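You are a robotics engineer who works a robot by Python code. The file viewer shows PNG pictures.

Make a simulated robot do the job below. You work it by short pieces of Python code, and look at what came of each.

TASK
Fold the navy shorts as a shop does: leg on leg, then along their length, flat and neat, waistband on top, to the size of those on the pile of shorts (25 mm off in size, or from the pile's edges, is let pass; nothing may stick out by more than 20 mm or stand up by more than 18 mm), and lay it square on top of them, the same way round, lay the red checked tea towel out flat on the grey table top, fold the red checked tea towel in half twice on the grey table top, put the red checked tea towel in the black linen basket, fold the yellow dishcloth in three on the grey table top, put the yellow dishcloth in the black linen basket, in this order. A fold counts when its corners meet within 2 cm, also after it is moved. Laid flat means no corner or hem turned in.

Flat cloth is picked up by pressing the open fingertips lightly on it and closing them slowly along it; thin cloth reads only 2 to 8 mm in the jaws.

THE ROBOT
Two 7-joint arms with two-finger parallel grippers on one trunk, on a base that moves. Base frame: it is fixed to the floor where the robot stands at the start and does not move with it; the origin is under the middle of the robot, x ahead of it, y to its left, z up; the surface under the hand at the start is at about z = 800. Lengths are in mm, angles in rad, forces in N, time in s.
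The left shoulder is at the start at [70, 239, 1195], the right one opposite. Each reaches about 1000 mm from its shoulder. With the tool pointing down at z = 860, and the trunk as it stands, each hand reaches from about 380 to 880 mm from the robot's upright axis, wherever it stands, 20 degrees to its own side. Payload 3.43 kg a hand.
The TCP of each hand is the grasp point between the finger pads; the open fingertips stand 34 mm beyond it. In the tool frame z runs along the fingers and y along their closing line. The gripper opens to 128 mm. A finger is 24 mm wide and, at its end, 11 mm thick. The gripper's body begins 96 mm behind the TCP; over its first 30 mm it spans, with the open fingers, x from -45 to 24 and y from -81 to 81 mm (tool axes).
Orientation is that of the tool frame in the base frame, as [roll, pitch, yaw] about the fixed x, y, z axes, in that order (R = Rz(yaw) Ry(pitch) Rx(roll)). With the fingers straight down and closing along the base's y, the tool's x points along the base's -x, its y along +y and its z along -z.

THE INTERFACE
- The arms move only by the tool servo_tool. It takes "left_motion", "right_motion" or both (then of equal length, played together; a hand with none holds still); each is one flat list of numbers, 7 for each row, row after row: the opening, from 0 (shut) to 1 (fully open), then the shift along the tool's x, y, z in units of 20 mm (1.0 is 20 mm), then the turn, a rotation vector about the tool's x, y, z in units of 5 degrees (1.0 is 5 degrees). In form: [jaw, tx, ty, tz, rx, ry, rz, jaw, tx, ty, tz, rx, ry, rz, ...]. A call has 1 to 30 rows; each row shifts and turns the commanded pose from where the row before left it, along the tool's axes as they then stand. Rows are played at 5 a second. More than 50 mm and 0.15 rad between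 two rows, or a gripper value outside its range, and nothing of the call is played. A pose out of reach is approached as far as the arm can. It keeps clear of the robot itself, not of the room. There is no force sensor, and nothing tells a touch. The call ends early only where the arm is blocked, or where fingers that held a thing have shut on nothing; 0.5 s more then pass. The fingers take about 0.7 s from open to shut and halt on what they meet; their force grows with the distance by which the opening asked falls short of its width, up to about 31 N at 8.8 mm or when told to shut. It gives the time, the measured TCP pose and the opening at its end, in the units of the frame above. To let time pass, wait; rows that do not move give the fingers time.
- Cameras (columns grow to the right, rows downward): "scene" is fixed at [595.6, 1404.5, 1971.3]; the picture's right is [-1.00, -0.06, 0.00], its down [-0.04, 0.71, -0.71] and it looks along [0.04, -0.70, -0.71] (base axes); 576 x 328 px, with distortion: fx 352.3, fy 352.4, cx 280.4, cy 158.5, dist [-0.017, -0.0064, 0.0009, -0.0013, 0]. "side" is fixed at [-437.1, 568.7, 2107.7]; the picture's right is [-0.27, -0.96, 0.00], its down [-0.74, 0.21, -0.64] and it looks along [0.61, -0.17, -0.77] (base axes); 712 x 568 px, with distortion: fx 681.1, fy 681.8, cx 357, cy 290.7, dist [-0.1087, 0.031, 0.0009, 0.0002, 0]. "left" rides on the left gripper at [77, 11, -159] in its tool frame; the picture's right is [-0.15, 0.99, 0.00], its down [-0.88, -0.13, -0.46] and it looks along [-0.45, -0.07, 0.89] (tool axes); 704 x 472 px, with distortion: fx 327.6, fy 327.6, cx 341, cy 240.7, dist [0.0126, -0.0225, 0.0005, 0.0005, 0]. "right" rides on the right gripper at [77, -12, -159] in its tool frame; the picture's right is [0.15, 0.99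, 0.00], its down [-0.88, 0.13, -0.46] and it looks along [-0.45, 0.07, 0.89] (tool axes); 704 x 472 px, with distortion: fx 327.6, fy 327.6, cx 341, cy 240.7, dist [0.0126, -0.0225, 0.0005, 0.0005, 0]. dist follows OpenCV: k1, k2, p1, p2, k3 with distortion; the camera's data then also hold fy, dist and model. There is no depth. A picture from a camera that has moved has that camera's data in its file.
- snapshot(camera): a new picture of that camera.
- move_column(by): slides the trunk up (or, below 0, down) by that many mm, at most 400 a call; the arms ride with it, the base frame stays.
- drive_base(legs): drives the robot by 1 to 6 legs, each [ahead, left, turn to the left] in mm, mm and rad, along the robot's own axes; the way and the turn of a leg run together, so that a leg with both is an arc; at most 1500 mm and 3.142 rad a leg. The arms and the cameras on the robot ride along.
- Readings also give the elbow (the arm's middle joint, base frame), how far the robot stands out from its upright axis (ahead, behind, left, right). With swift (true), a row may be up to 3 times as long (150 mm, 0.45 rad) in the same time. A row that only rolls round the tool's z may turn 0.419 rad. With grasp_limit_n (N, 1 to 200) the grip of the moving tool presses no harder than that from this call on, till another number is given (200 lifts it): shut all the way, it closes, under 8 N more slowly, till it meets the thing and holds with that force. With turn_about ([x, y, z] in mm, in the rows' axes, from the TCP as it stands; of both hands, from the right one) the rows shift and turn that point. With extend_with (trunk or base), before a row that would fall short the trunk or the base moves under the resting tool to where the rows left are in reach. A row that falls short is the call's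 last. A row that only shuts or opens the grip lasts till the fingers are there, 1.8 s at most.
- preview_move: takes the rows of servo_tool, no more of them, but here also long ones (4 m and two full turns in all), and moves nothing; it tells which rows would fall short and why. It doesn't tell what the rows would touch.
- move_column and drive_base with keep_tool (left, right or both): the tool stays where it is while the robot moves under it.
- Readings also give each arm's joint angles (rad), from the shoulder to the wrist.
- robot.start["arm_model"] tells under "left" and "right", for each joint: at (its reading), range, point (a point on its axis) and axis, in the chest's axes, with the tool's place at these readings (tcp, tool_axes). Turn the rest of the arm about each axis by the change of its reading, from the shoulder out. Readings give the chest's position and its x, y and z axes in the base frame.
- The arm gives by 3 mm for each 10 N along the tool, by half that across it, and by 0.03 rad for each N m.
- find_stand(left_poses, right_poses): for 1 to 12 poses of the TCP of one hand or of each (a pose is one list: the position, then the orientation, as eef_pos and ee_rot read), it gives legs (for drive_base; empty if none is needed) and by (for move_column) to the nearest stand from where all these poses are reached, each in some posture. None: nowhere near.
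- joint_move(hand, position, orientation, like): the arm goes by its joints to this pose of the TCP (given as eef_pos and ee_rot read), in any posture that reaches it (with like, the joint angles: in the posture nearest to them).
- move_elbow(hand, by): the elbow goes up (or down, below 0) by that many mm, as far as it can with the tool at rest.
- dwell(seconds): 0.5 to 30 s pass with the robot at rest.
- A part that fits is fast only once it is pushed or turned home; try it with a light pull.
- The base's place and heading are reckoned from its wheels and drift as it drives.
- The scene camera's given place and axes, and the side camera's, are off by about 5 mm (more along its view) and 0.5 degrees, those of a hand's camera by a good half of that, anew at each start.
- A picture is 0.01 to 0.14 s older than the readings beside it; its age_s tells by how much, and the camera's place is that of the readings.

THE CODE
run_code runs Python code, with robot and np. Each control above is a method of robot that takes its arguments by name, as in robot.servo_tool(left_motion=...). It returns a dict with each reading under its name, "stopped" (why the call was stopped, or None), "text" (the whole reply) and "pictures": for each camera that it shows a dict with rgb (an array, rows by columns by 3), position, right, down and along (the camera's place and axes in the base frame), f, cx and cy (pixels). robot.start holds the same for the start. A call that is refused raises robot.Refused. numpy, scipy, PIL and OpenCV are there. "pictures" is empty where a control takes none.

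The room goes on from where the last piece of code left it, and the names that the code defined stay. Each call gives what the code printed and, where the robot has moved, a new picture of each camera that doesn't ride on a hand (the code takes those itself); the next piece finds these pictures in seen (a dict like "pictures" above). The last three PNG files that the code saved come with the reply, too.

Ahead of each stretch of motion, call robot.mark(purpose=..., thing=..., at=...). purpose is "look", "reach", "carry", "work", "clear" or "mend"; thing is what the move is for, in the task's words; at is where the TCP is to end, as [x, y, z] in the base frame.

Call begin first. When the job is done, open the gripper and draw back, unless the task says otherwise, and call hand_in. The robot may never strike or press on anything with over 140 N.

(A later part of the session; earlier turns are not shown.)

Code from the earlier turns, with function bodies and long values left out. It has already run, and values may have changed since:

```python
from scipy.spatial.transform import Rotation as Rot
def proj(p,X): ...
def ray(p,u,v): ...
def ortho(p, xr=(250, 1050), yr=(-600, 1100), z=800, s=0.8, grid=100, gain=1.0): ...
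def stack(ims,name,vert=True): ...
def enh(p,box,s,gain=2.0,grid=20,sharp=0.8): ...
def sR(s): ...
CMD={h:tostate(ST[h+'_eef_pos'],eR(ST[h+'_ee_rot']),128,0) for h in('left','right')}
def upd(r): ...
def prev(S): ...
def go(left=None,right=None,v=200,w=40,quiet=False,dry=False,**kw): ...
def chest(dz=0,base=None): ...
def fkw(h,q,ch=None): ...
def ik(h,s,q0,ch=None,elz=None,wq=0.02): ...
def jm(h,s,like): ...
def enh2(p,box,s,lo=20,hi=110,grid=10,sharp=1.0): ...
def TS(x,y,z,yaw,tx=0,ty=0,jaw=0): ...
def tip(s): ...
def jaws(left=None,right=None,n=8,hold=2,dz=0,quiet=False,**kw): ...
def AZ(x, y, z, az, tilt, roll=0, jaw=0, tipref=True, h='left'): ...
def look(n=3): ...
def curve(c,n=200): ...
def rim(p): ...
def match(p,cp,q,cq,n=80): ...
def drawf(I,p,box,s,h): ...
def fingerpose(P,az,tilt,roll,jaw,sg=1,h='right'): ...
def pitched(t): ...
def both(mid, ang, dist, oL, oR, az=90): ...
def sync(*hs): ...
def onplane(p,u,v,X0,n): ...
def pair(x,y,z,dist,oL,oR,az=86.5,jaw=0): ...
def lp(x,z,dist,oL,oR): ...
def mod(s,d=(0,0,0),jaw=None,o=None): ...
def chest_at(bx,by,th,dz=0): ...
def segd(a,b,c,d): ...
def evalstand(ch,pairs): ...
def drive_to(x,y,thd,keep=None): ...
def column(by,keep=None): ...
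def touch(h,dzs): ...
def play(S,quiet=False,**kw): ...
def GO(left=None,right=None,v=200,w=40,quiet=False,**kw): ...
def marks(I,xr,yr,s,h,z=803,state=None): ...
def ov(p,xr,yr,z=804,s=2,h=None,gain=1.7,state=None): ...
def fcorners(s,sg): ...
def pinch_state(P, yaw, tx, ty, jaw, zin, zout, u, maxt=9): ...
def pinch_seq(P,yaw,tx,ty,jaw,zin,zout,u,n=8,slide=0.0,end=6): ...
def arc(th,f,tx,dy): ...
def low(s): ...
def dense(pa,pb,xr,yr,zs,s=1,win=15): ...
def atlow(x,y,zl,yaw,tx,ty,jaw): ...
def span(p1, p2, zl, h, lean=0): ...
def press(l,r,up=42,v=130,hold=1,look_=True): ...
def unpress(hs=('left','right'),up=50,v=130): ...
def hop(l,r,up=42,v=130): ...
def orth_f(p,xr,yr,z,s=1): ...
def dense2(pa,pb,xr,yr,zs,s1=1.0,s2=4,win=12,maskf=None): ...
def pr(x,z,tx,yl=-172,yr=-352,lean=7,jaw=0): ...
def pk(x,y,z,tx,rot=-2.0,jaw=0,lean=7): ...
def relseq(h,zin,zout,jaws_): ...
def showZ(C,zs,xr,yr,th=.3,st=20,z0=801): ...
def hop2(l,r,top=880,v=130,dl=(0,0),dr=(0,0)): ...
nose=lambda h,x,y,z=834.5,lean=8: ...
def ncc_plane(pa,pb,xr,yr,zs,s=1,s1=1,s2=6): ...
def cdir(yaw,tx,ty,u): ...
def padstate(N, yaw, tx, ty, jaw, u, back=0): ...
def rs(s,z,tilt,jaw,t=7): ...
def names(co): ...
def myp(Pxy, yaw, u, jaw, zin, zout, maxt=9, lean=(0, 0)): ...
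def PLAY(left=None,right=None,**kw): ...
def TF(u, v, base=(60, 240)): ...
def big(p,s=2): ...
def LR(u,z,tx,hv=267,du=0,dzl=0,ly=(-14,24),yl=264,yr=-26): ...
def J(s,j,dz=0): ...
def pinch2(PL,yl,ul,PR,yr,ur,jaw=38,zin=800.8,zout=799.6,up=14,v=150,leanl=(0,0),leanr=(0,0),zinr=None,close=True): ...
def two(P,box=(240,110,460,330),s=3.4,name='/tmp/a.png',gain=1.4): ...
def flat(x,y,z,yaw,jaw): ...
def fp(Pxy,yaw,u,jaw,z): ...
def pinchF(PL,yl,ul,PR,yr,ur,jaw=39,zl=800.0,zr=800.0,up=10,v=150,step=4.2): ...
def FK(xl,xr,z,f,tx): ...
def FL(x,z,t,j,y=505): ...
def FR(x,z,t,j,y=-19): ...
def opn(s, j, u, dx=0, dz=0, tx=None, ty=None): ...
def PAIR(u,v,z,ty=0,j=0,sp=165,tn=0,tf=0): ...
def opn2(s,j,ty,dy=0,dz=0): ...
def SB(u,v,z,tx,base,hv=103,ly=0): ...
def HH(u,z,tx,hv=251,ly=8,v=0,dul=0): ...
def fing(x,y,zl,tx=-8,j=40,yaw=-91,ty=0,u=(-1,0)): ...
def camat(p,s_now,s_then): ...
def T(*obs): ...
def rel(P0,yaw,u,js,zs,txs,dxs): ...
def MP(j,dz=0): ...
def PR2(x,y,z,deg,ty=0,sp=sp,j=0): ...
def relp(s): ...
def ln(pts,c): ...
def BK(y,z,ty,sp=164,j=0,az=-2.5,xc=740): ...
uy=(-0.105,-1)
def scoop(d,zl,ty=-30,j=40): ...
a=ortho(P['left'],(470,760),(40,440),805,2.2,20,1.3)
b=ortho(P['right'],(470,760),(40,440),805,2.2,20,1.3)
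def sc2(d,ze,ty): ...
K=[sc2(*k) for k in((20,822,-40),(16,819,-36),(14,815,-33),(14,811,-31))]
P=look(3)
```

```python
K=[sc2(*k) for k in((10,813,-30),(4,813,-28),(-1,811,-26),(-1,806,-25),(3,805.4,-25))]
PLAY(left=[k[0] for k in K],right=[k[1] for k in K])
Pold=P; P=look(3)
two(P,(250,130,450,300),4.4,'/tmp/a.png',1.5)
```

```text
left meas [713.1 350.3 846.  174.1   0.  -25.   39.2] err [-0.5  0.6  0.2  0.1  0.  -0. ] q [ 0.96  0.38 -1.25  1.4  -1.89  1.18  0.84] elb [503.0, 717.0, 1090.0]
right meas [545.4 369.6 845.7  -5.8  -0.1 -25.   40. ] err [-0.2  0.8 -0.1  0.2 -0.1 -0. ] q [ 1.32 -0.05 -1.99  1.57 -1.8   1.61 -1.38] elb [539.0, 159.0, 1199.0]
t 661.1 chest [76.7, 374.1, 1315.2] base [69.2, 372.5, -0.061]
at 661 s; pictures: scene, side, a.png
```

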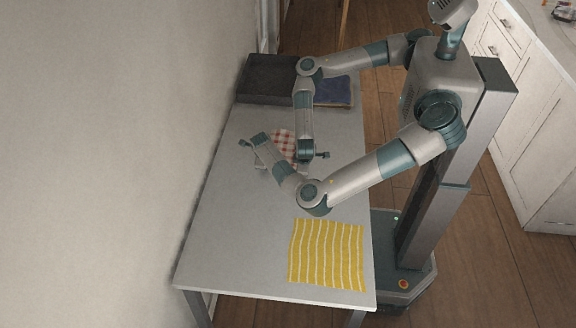

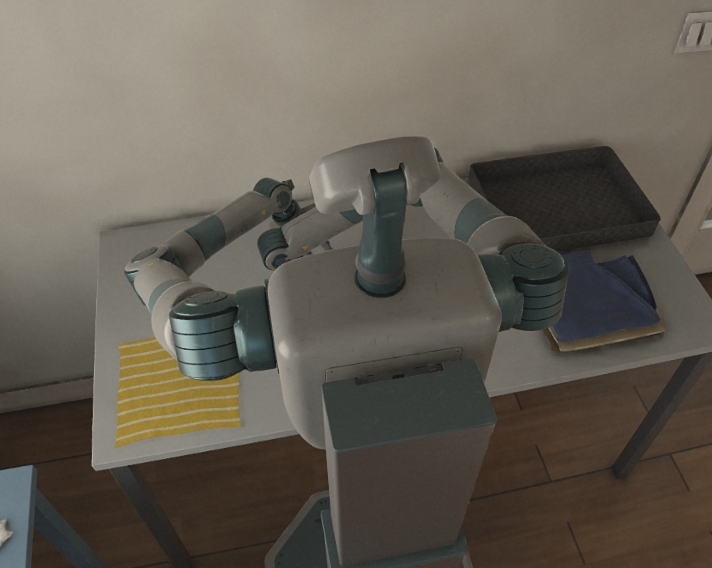

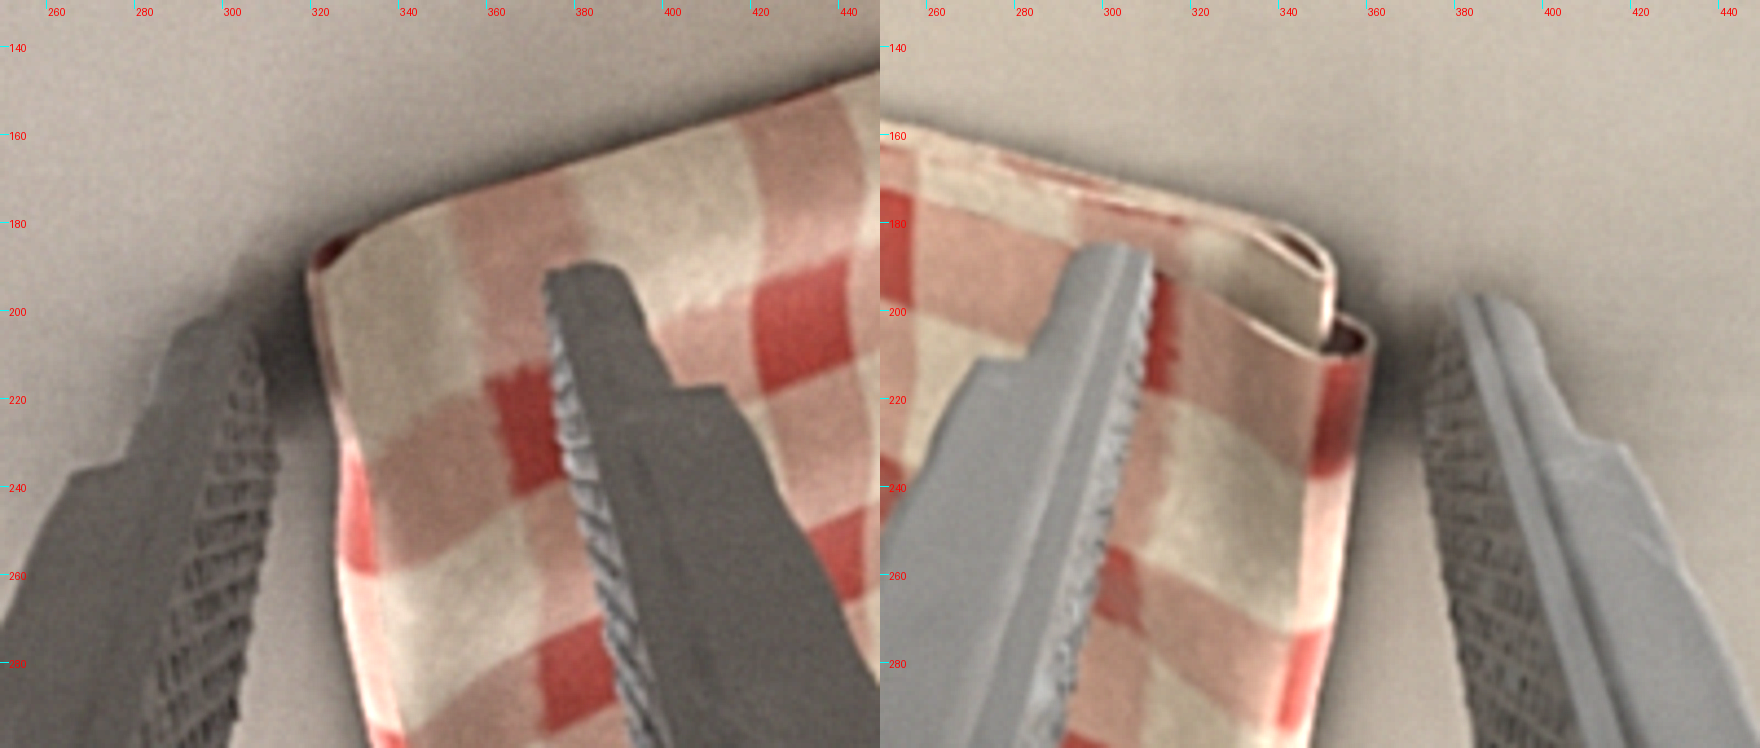

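```python
def atx(p,u,v,x):
    d=ray(p,u,v); return np.round(p['position']+d*(x-p['position'][0])/d[0],1)
for n,u,v,x in[('inner crest',351.5,192,530),('outer top',350,210.5,543.3),('outer extreme',361,208,543.8)]: print(n,atx(P['right'],u,v,x))
print('far',atx(P['left'],319.5,190,731.3))
for k,s in(('left',CMD['left']),('right',CMD['right'])):
    c=cdir(s[3],s[4],s[5],uy); N=tip(s)-c*s[6]/2; xx=sR(s)[:,0]
    print(k,np.round(N,1),proj(P[k],N+12*xx),proj(P[k],N-12*xx))
```

```text
inner crest [530.  364.3 822.7]
outer top [543.3 362.4 818.8]
outer extreme [543.8 366.2 810.2]
far [731.3 342.6 811.9]
left [715.7 353.4 806.5] [304.06 199.77] [311.52 234.77]
right [547.7 372.5 806.5] [375.69 195.98] [368.53 230.68]
at 661 s; pictures: none, as the robot has not moved
```

```python
def sc3(d,ze,ty,j):
    a=scoop(d+2,ze-11*np.sin(np.radians(-ty)),ty,j)[0]; b=scoop(d,ze-11*np.sin(np.radians(-ty)),ty,j)[1]; return a,b
K=[sc3(*k) for k in((8,805.4,-25,38),(12,805.6,-25,34),(15,806.8,-27,30),(18,808,-29,24),(19,808,-30,18),(19,807.5,-30,12),(19,807.3,-30,6),(19,807.3,-30,0),(19,807.8,-30,0))]
PLAY(left=[k[0] for k in K],right=[k[1] for k in K])
robot.mark(purpose="carry",thing="red checked tea towel",at=[548,366,878])
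K=[sc3(*k) for k in((20,813,-30,0),(22,824,-30,0),(25,836,-30,0),(28,845,-30,0))]
PLAY(left=[k[0] for k in K],right=[k[1] for k in K])
P=look(3)
two(P,(250,100,470,300),4,'/tmp/a.png',1.5)
stack([big(P['left'],1.3),big(P['right'],1.3)],'/tmp/b.png',vert=False)
```

```text
left meas [713.3 352.3 838.9 173.9  -0.1 -30.2   4. ] err [-0.4  0.8  0.3 -0.1 -0.1 -0.2] q [ 0.92  0.4  -1.21  1.39 -1.84  1.11  0.76] elb [492.0, 728.0, 1078.0]
right meas [545.6 372.7 839.8  -5.9  -0.1 -30.6   4. ] err [-0.3  0.1  1.2  0.1 -0.1 -0.6] q [ 1.31 -0.12 -2.02  1.48 -1.77  1.67 -1.39] elb [535.0, 188.0, 1193.0]
t 663.4 chest [76.3, 374.0, 1315.2] base [69.2, 372.5, -0.061]
left meas [712.4 343.4 876.2 174.   -0.  -30.2   4. ] err [-0.3  0.9  0.4 -0.  -0.  -0.2] q [ 0.96  0.4  -1.2   1.46 -1.83  1.16  0.83] elb [501.0, 729.0, 1092.0]
right meas [544.8 364.3 875.9  -6.   -0.1 -30.4   4. ] err [-0.2  0.7  0.1  0.  -0.1 -0.4] q [ 1.37 -0.08 -1.99  1.57 -1.74  1.7  -1.36] elb [543.0, 172.0, 1217.0]
t 664.8 chest [76.8, 374.1, 1315.1] base [69.2, 372.5, -0.061]
at 665 s; pictures: scene, side, a.png, b.png
```

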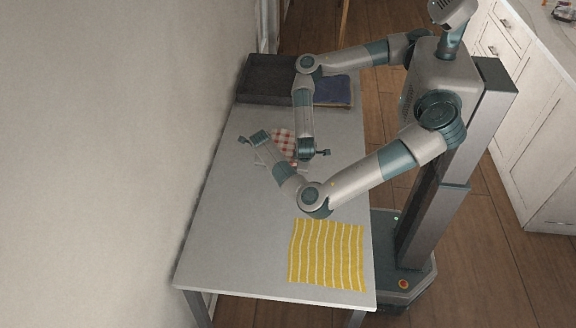

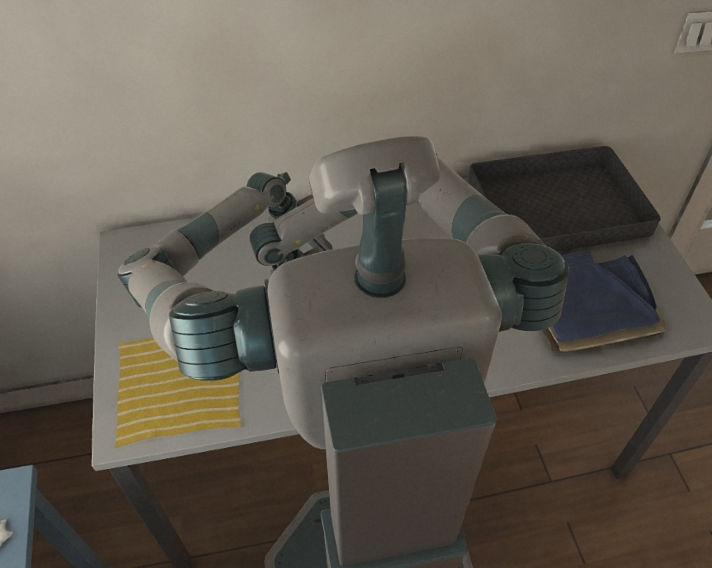

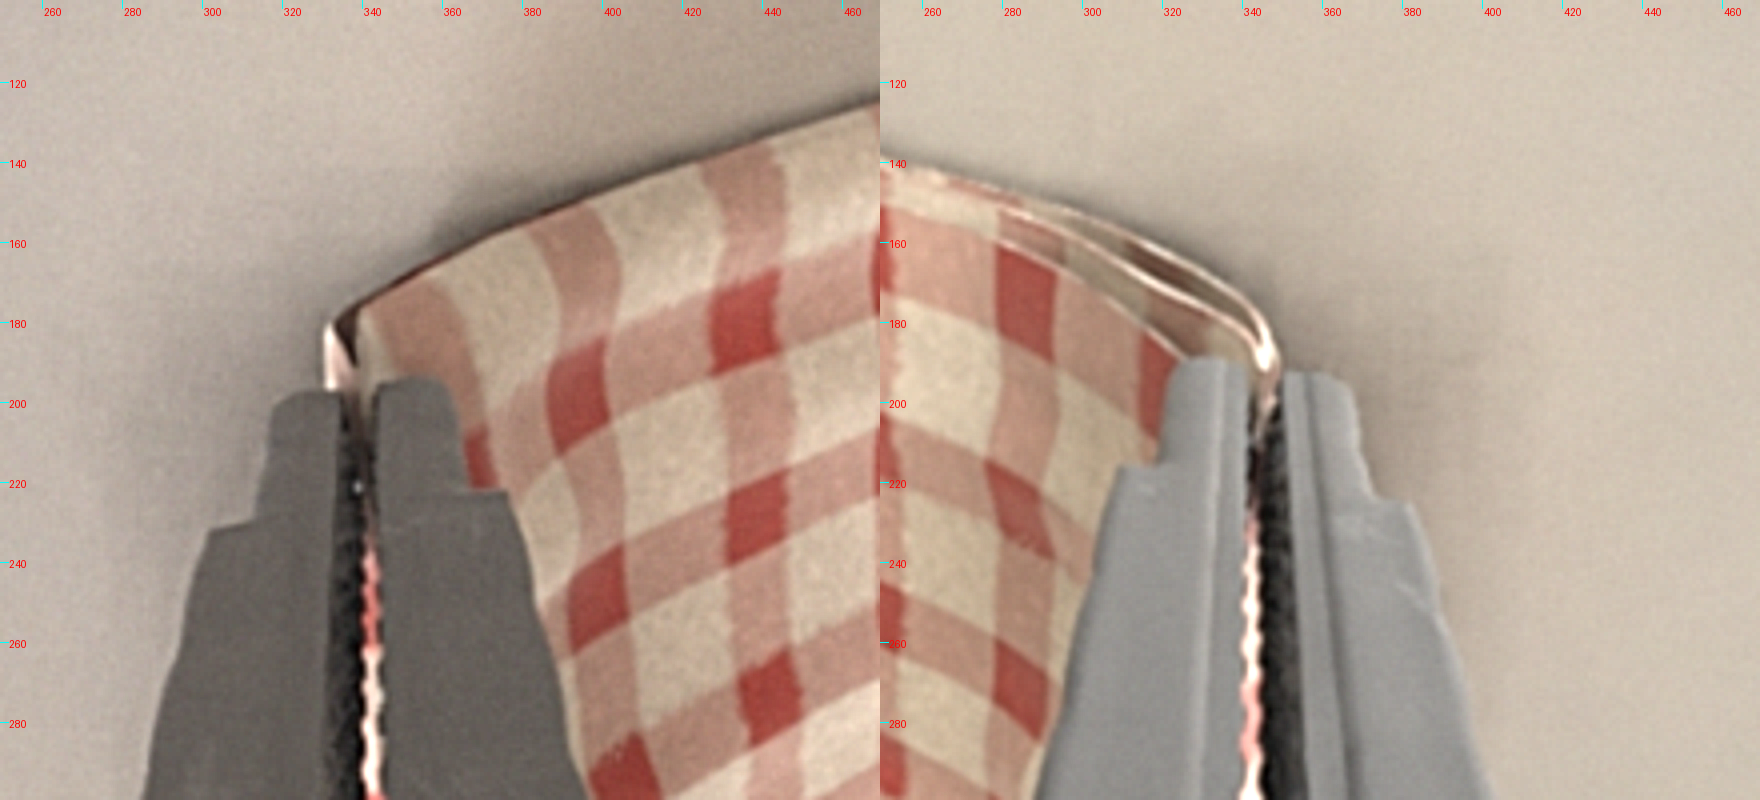

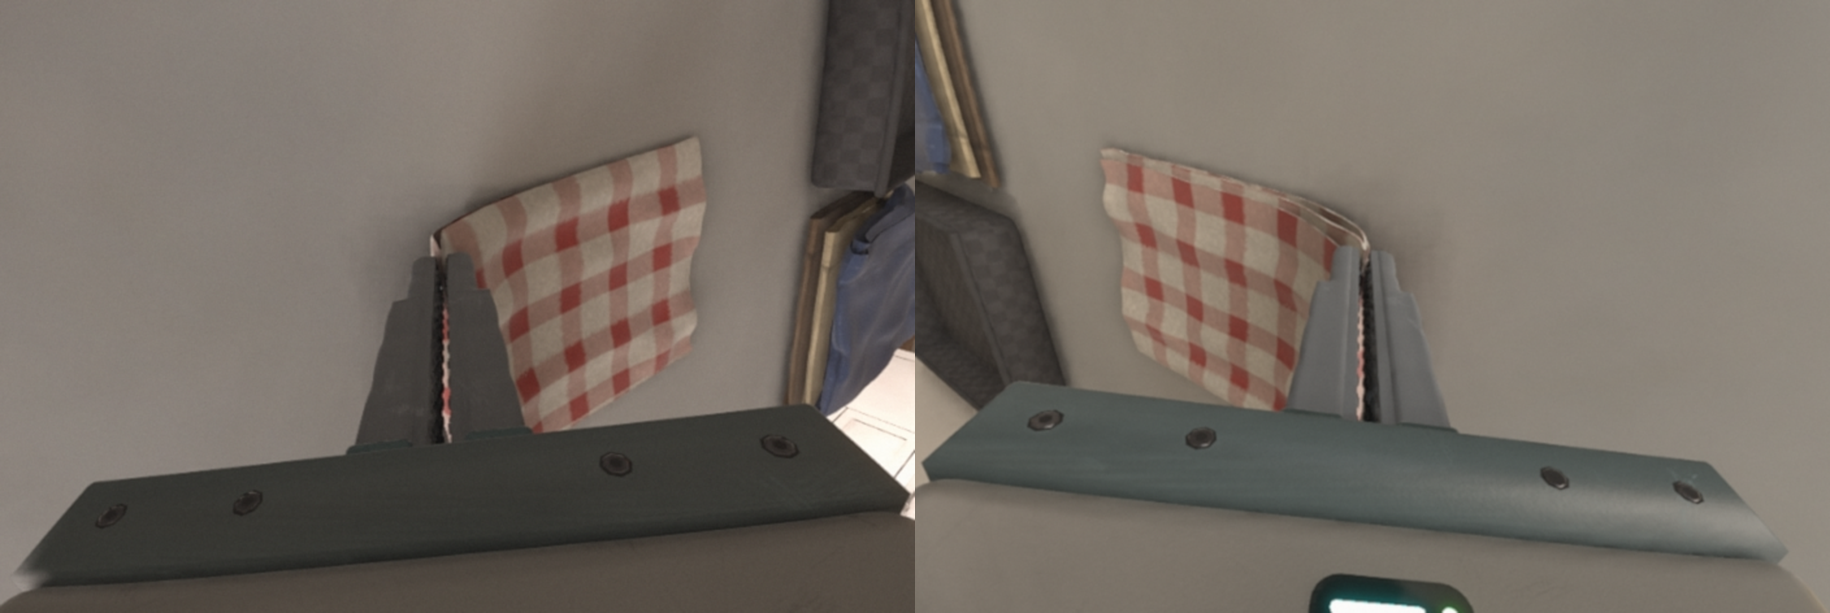

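```python
sp=float(np.linalg.norm((tip(CMD['left'])-tip(CMD['right']))[:2])); print(sp,tip(CMD['left']),tip(CMD['right']))
def PR3(x,y,z,deg,ty=0,tn=0,tf=0,j=0):
    c,s=np.cos(np.radians(deg)),np.sin(np.radians(deg))
    # tilt about the closing line: tn, tf > 0 point the tips away from the robot
    def one(px,py,yaw,t):
        Rz=Rot.from_euler('z',deg,degrees=True).as_matrix()
        a=Rz@np.array([np.tan(np.radians(t)),np.tan(np.radians(ty)),-1.]); 
        return TS(px,py,z,yaw,np.degrees(np.arctan(a[0])),np.degrees(np.arctan(a[1])),j)
    return one(x+sp*c,y+sp*s,180+deg,tf),one(x,y,deg,tn)
B2=(180,-160,-22)
def torel(x,y,deg,B,Bn):
    a=np.radians(B[2]); u=(x-B[0])*np.cos(a)+(y-B[1])*np.sin(a); v=-(x-B[0])*np.sin(a)+(y-B[1])*np.cos(a)
    a=np.radians(Bn[2]); return Bn[0]+u*np.cos(a)-v*np.sin(a),Bn[1]+u*np.sin(a)+v*np.cos(a),deg-B[2]+Bn[2],u,v
bn=(69.2,372.5,np.degrees(-0.061))
print(torel(625,-200,-2.5,B2,bn))
seq=[PR3(625,-175,1185,-2.5),PR3(625,-175,1085,-2.5,6),PR3(621,-260,1060,-2.5,12),PR3(618,-330,1015,-2.5,14),PR3(613,-440,845,-2.5,14),PR3(612,-470,816,-2.5,10),PR3(610,-510,1085,-2.5,-6),PR3(625,-190,816,-2.5,-10)]
for B in[B2,(180,-160,-15),(150,-190,-15)]:
    w,dm,out=evalstand(chest_at(*B,120),seq); print(B,round(w,1),round(dm),[o[1][1] for o in out if o[0]=='right'],[o[1][3] for o in out if o[0]=='left'])
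```

```text
169.11148423451326 [712.75 325.54 846.34] [544.96 346.64 846.34]
(np.float64(503.8872760863709), np.float64(475.8052370822079), np.float64(16.00495744970198), np.float64(427.5810790188569), np.float64(129.61257988740934))
(180, -160, -22) 0.0 153 [np.float64(-0.09), np.float64(-0.02), np.float64(0.25), np.float64(0.43), np.float64(0.62), np.float64(0.62), np.float64(0.62), np.float64(-0.19)] [np.float64(1.82), np.float64(1.84), np.float64(1.63), np.float64(1.41), np.float64(0.77), np.float64(0.61), np.float64(1.1), np.float64(1.74)]
(180, -160, -15) 17.0 144 [np.float64(0.03), np.float64(0.11), np.float64(0.39), np.float64(0.58), np.float64(0.78), np.float64(0.78), np.float64(0.78), np.float64(-0.07)] [np.float64(1.71), np.float64(1.73), np.float64(1.5), np.float64(1.27), np.float64(0.47), np.float64(0.47), np.float64(0.91), np.float64(1.63)]
(150, -190, -15) 9.3 135 [np.float64(-0.04), np.float64(0.03), np.float64(0.3), np.float64(0.49), np.float64(0.68), np.float64(0.68), np.float64(0.68), np.float64(-0.14)] [np.float64(1.66), np.float64(1.68), np.float64(1.48), np.float64(1.26), np.float64(0.47), np.float64(0.35), np.float64(0.92), np.float64(1.57)]
at 665 s; pictures: none, as the robot has not moved
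```

```python
robot.mark(purpose="carry",thing="red checked tea towel",at=[530,335,1219])
K=[PR3(545,315,930,-7,-24),PR3(542,305,1070,-3,-10),PR3(535,330,1185,12,0)]
GO(left=[a for a,b in K],right=[b for a,b in K],v=170,w=35)
P=look(6)
stack([enh(P['left'],(285,115,385,215),8,1.5,10),enh(P['right'],(310,115,410,215),8,1.6,10)],'/tmp/a.png',vert=False)
stack([enh(P['scene'],(235,75,335,175),8,1.3,10),enh(P['side'],(280,130,400,250),6.6,1.5,10)],'/tmp/b.png',vert=False)
```

```text
left meas [ 699.3  366.1 1219.1  191.8    0.1    0.1    3.6] err [-1.1  0.9  0.1 -0.2  0.1  0.1] q [ 1.76  0.29 -1.46  1.5  -1.41  1.74  1.5 ] elb [571.0, 675.0, 1396.0]
right meas [ 534.2  331.  1219.5   12.    -0.1   -0.1    3.6] err [-0.8  1.   0.5  0.  -0.1 -0.1] q [ 1.78  0.33 -1.4   2.01 -1.29  1.7  -1.69] elb [525.0, -3.0, 1406.0]
t 668.5 chest [77.0, 372.9, 1315.1] base [69.2, 372.5, -0.061]
at 669 s; pictures: scene, side, a.png, b.png
```

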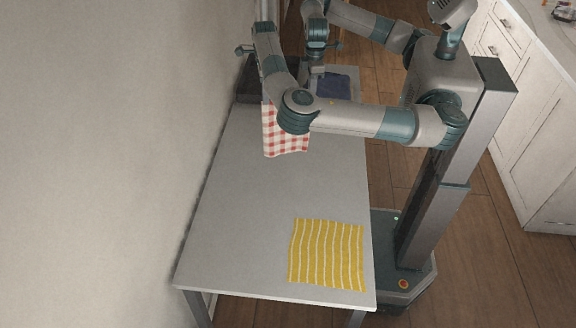

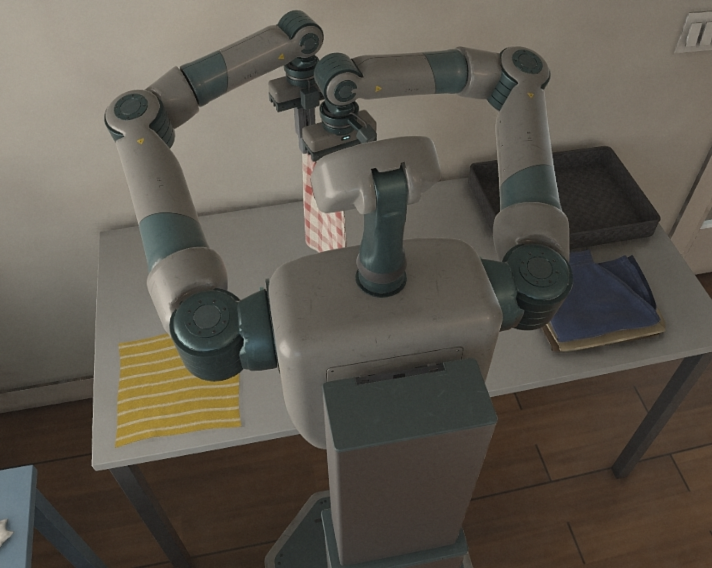

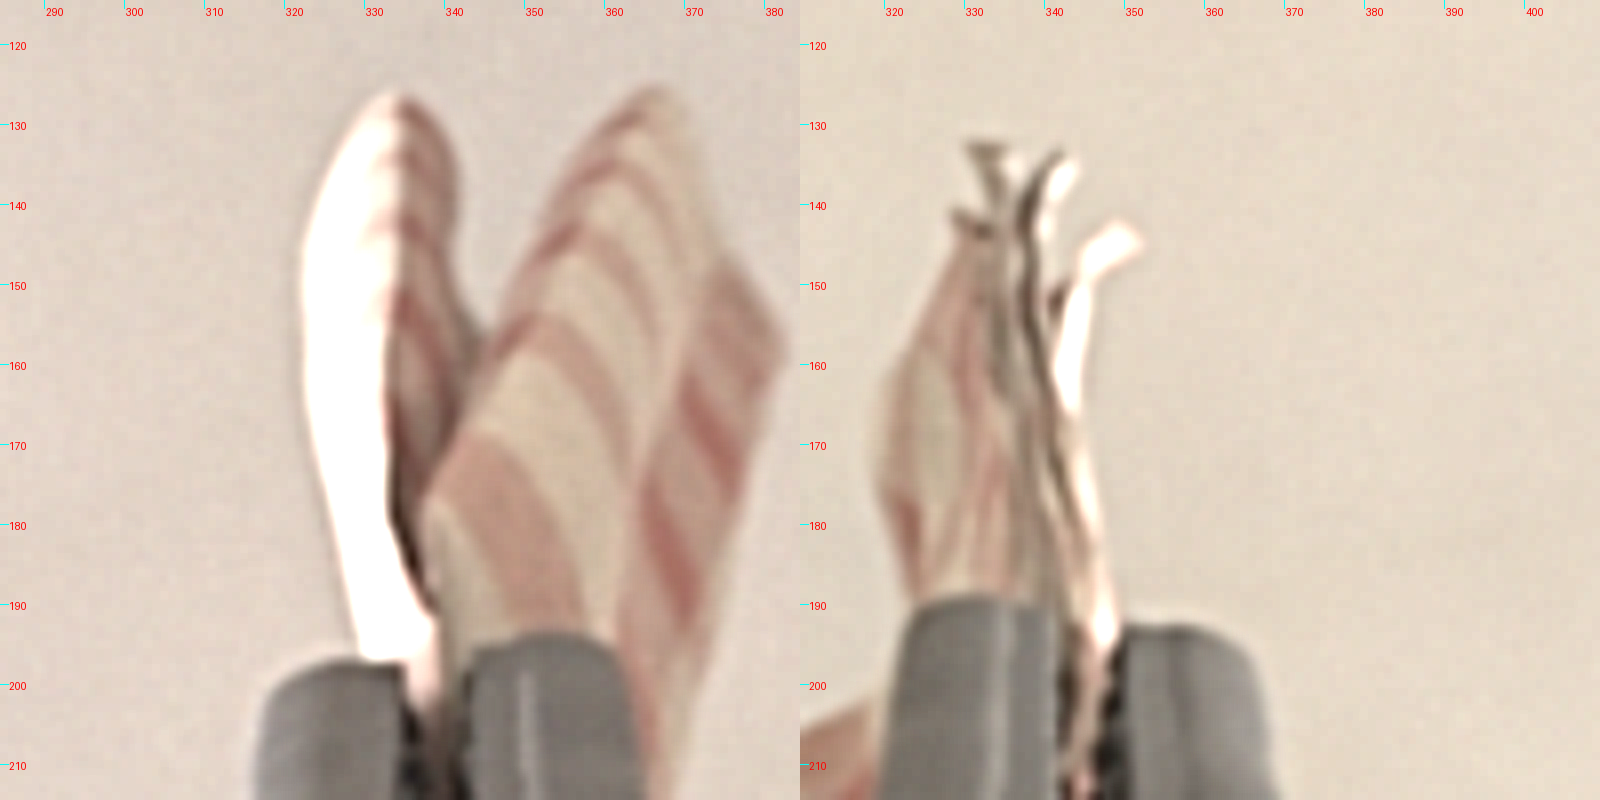

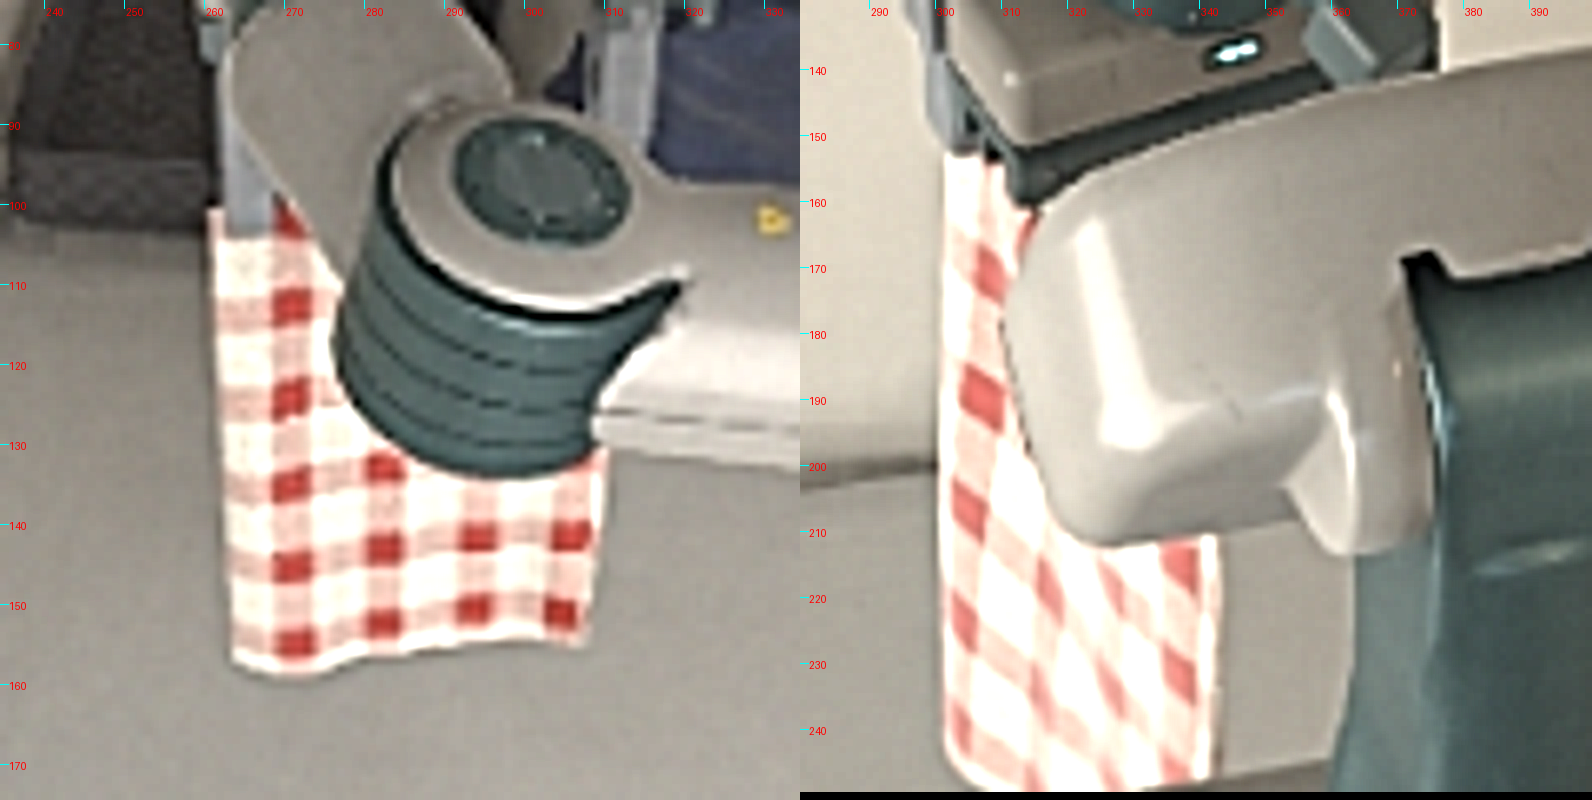

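```python
robot.mark(purpose="carry",thing="red checked tea towel",at=[610,-335,1219])
drive_to(180,-152,-22)
P=look(4)
a=ortho(P['left'],(500,1000),(-640,-40),883,1.5,20,2.2); b=ortho(P['right'],(500,1000),(-640,-40),883,1.5,20,2.2)
stack([a,b],'/tmp/a.png',vert=False)
stack([enh(P['left'],(0,0,704,472),1.3,2.0,50),enh(P['right'],(0,0,704,472),1.3,2.0,50)],'/tmp/b.png',vert=False)
print(tip(CMD['left']),tip(CMD['right']),P['left']['position'],P['right']['position'])
```

```text
left meas [ 774.1 -346.9 1219.6  173.1    0.2   -0.     3.6] err [0. 0. 0. 0. 0. 0.] q [ 1.76  0.29 -1.46  1.5  -1.41  1.74  1.5 ] elb [752.0, -15.0, 1396.0]
right meas [ 606.1 -326.7 1219.5   -6.7   -0.    -0.2    3.6] err [0. 0. 0. 0. 0. 0.] q [ 1.78  0.33 -1.4   2.01 -1.3   1.7  -1.7 ] elb [491.0, -642.0, 1406.0]
t 672.2 chest [186.7, -140.1, 1315.2] base [183.3, -138.7, -0.383]
[ 774.2  -346.93 1185.6 ] [ 606.09 -326.82 1185.5 ] [ 849.86 -372.08 1372.84] [ 529.81 -333.   1376.91]
at 673 s; pictures: scene, side, a.png, b.png
```

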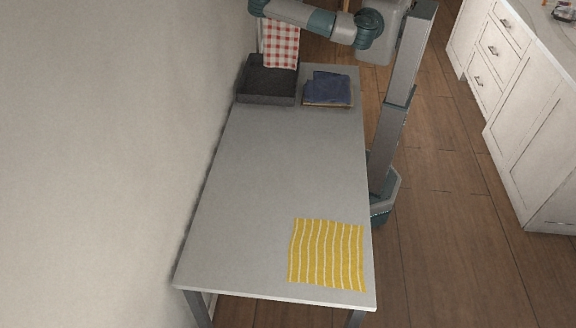

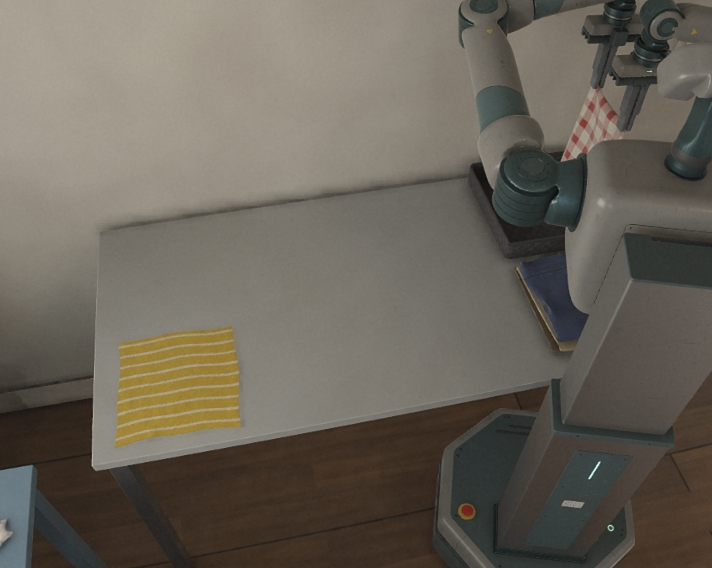

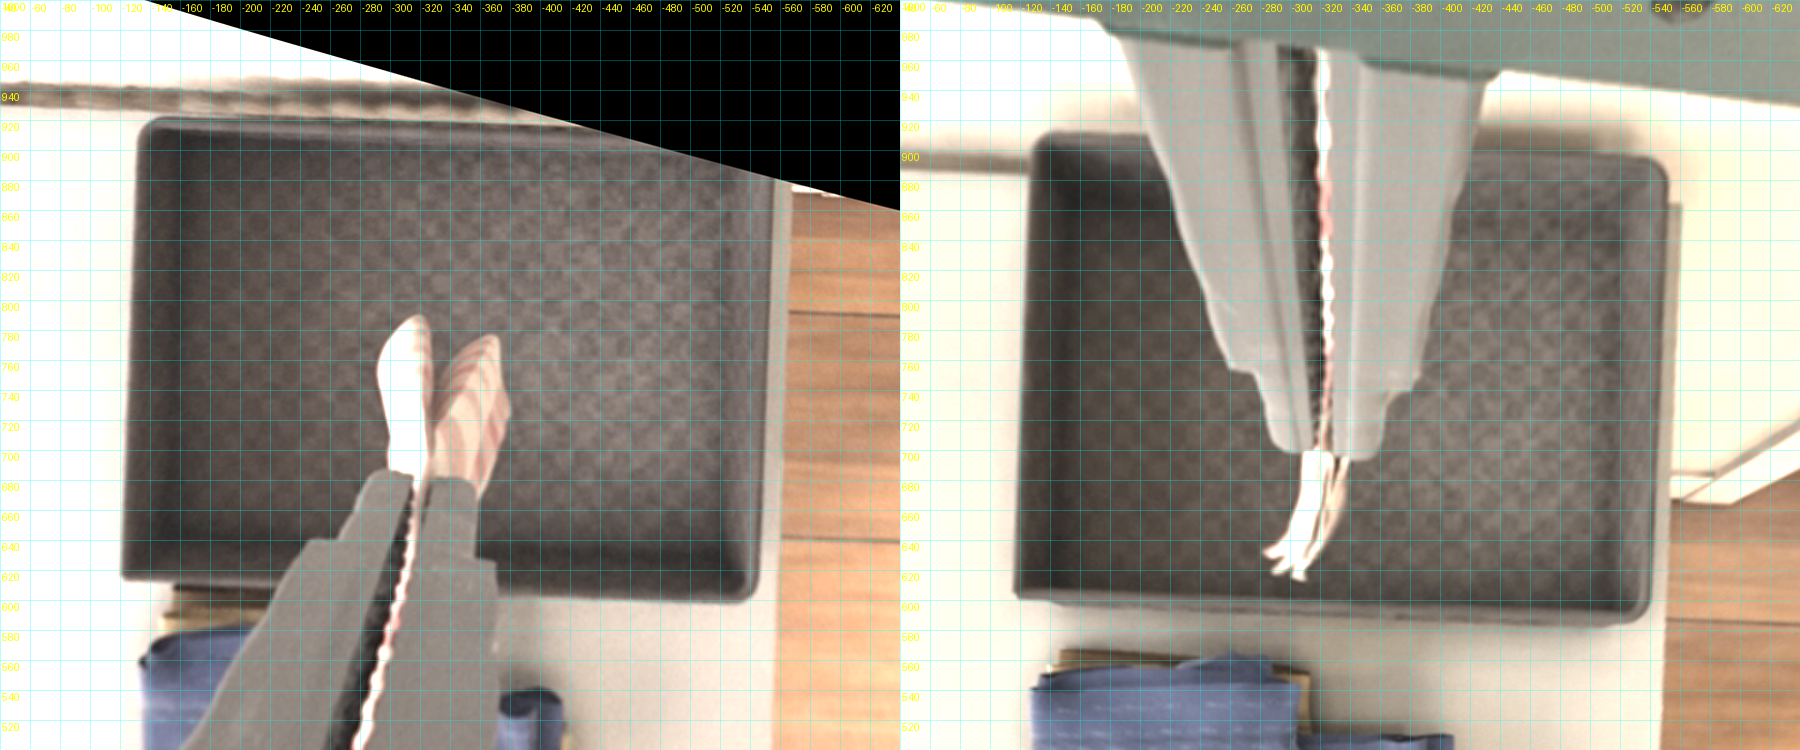

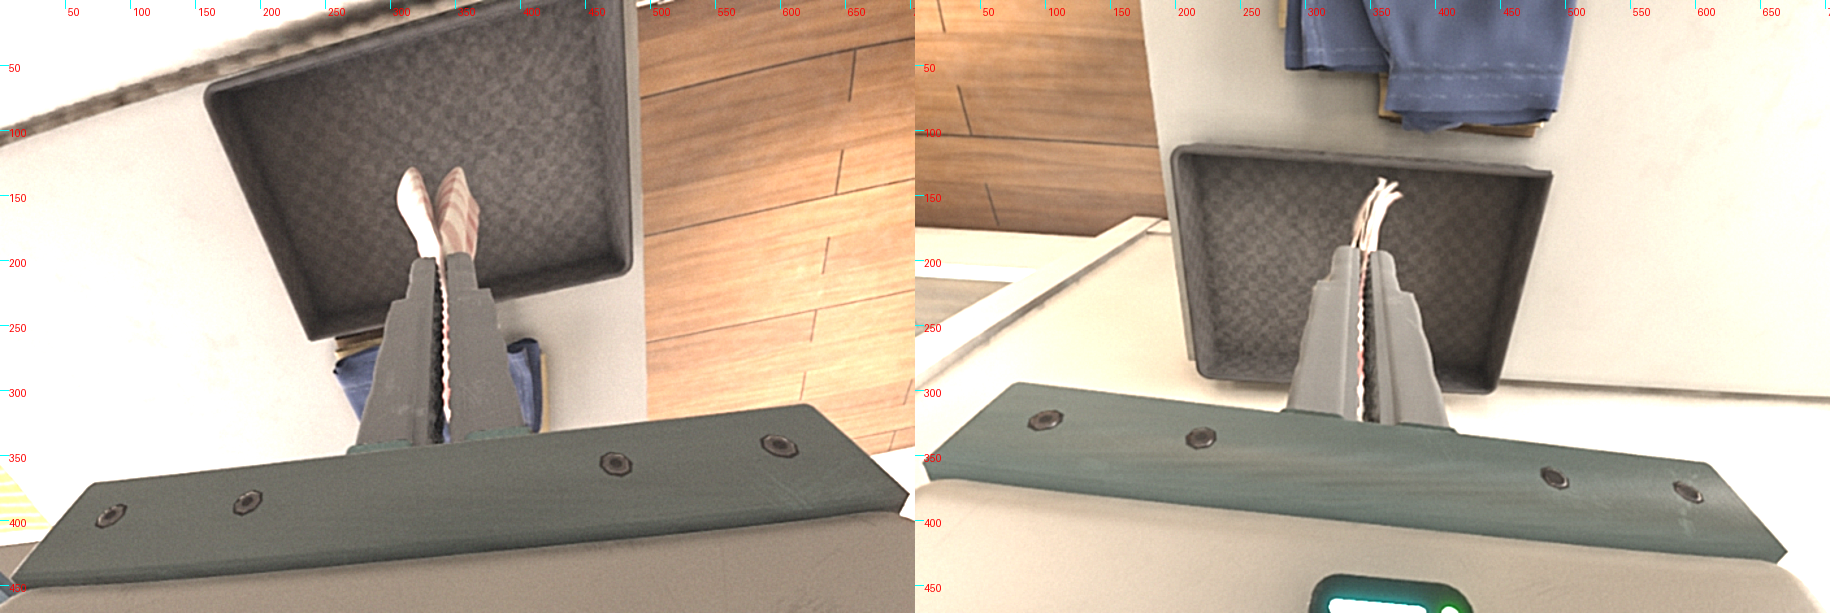

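```python
P=look(8); PB=P
for n,l,r in[('near-left',(237,260),(490,131)),('far-left',(157,69),(447,301)),('near-right',(484,208),(198,113))]:
    print(n,T((P['left'],*l),(P['right'],*r)))
a=ortho(P['left'],(560,960),(-600,-80),806,1.7,20,3.2); b=ortho(P['right'],(560,960),(-600,-80),806,1.7,20,3.0)
stack([a,b],'/tmp/a.png',vert=False)
```

```text
near-left (array([ 604.5, -104.4,  852.6]), [1.1, 1.1])
far-left (array([ 923.4, -119.9,  856.9]), [5.1, 5.1])
near-right (array([ 589.9, -547.3,  856.7]), [2.2, 2.2])
at 675 s; pictures: a.png
```

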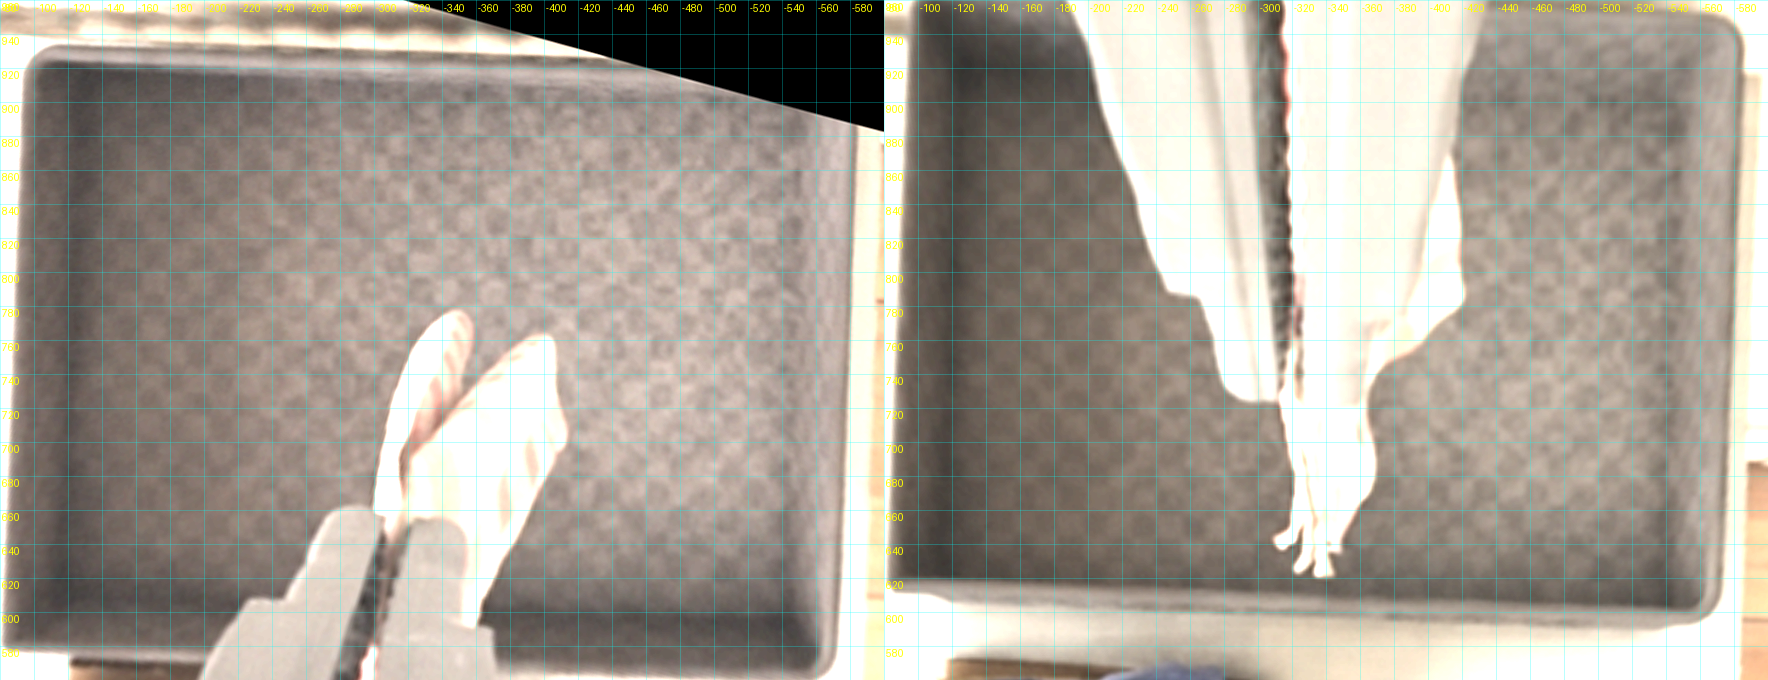

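```python
def BL(y,z,ty,j=0): return PR3(645+(y+170)*0.04,y,z,-2.3,ty,4,7,j)
K=[BL(-250,1170,0),BL(-165,1110,0),BL(-172,1082,4),BL(-250,1056,10),BL(-318,1012,12),BL(-432,850,12),BL(-456,818,10)]
print(go(left=[a for a,b in K],right=[b for a,b in K],v=130,dry=True))
w,dm,out=evalstand(chest_at(183.3,-138.7,-22,120),K); print(w,dm,out[-2:])
```

```text
preview 26 rows: every row is in reach
{'stopped': None, 'text': 'every row is in reach', 'every row is in reach': '', 'pictures': {}}
0.0007723974320923444 144.3810239260318 [('left', array([ 1.25, -0.22, -1.71,  0.66, -1.89,  1.42,  1.3 ]), 0), ('right', array([ 1.29,  0.63, -1.84,  1.83, -1.87,  1.04, -2.21]), 0)]
at 675 s; pictures: scene, side
```

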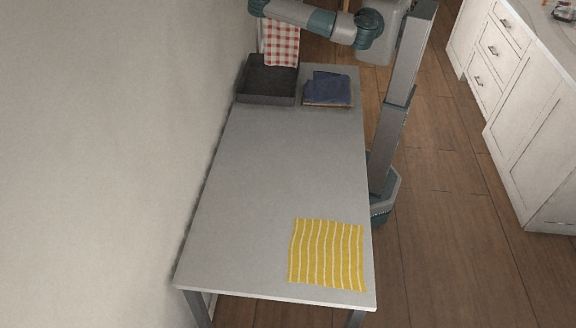

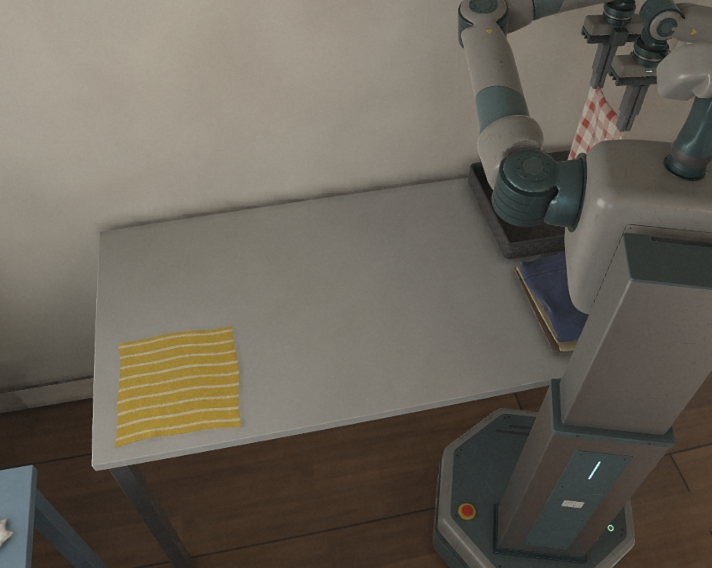

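```python
robot.mark(purpose="carry",thing="red checked tea towel",at=[631,-462,852])
K[-1]=BL(-456,821,10)
GO(left=[a for a,b in K],right=[b for a,b in K],v=125,w=35)
P=look(4)
stack([enh(P['left'],(0,0,704,472),1.3,1.5,50),enh(P['right'],(0,0,704,472),1.3,1.5,50)],'/tmp/b.png',vert=False)
enh(P['scene'],(230,45,320,115),11,1.6,10).save('/tmp/a.png')
```

```text
left meas [ 798.7 -471.   853.9  177.4    7.7    9.9    3.6] err [ 0.5 -2.5 -0.3 -0.3  0.3  0.2] q [ 1.28 -0.21 -1.76  0.69 -1.84  1.4   1.32] elb [654.0, -205.0, 1191.0]
right meas [ 631.4 -463.5  854.6   -2.3    4.5    9.7    3.6] err [ 0.4 -1.7  0.2  0.   0.1 -0.1] q [ 1.21  0.65 -1.71  1.85 -1.91  1.14 -2.23] elb [381.0, -730.0, 1185.0]
t 681.3 chest [186.1, -144.5, 1315.5] base [183.3, -139.0, -0.383]
at 681 s; pictures: scene, side, b.png, a.png
```

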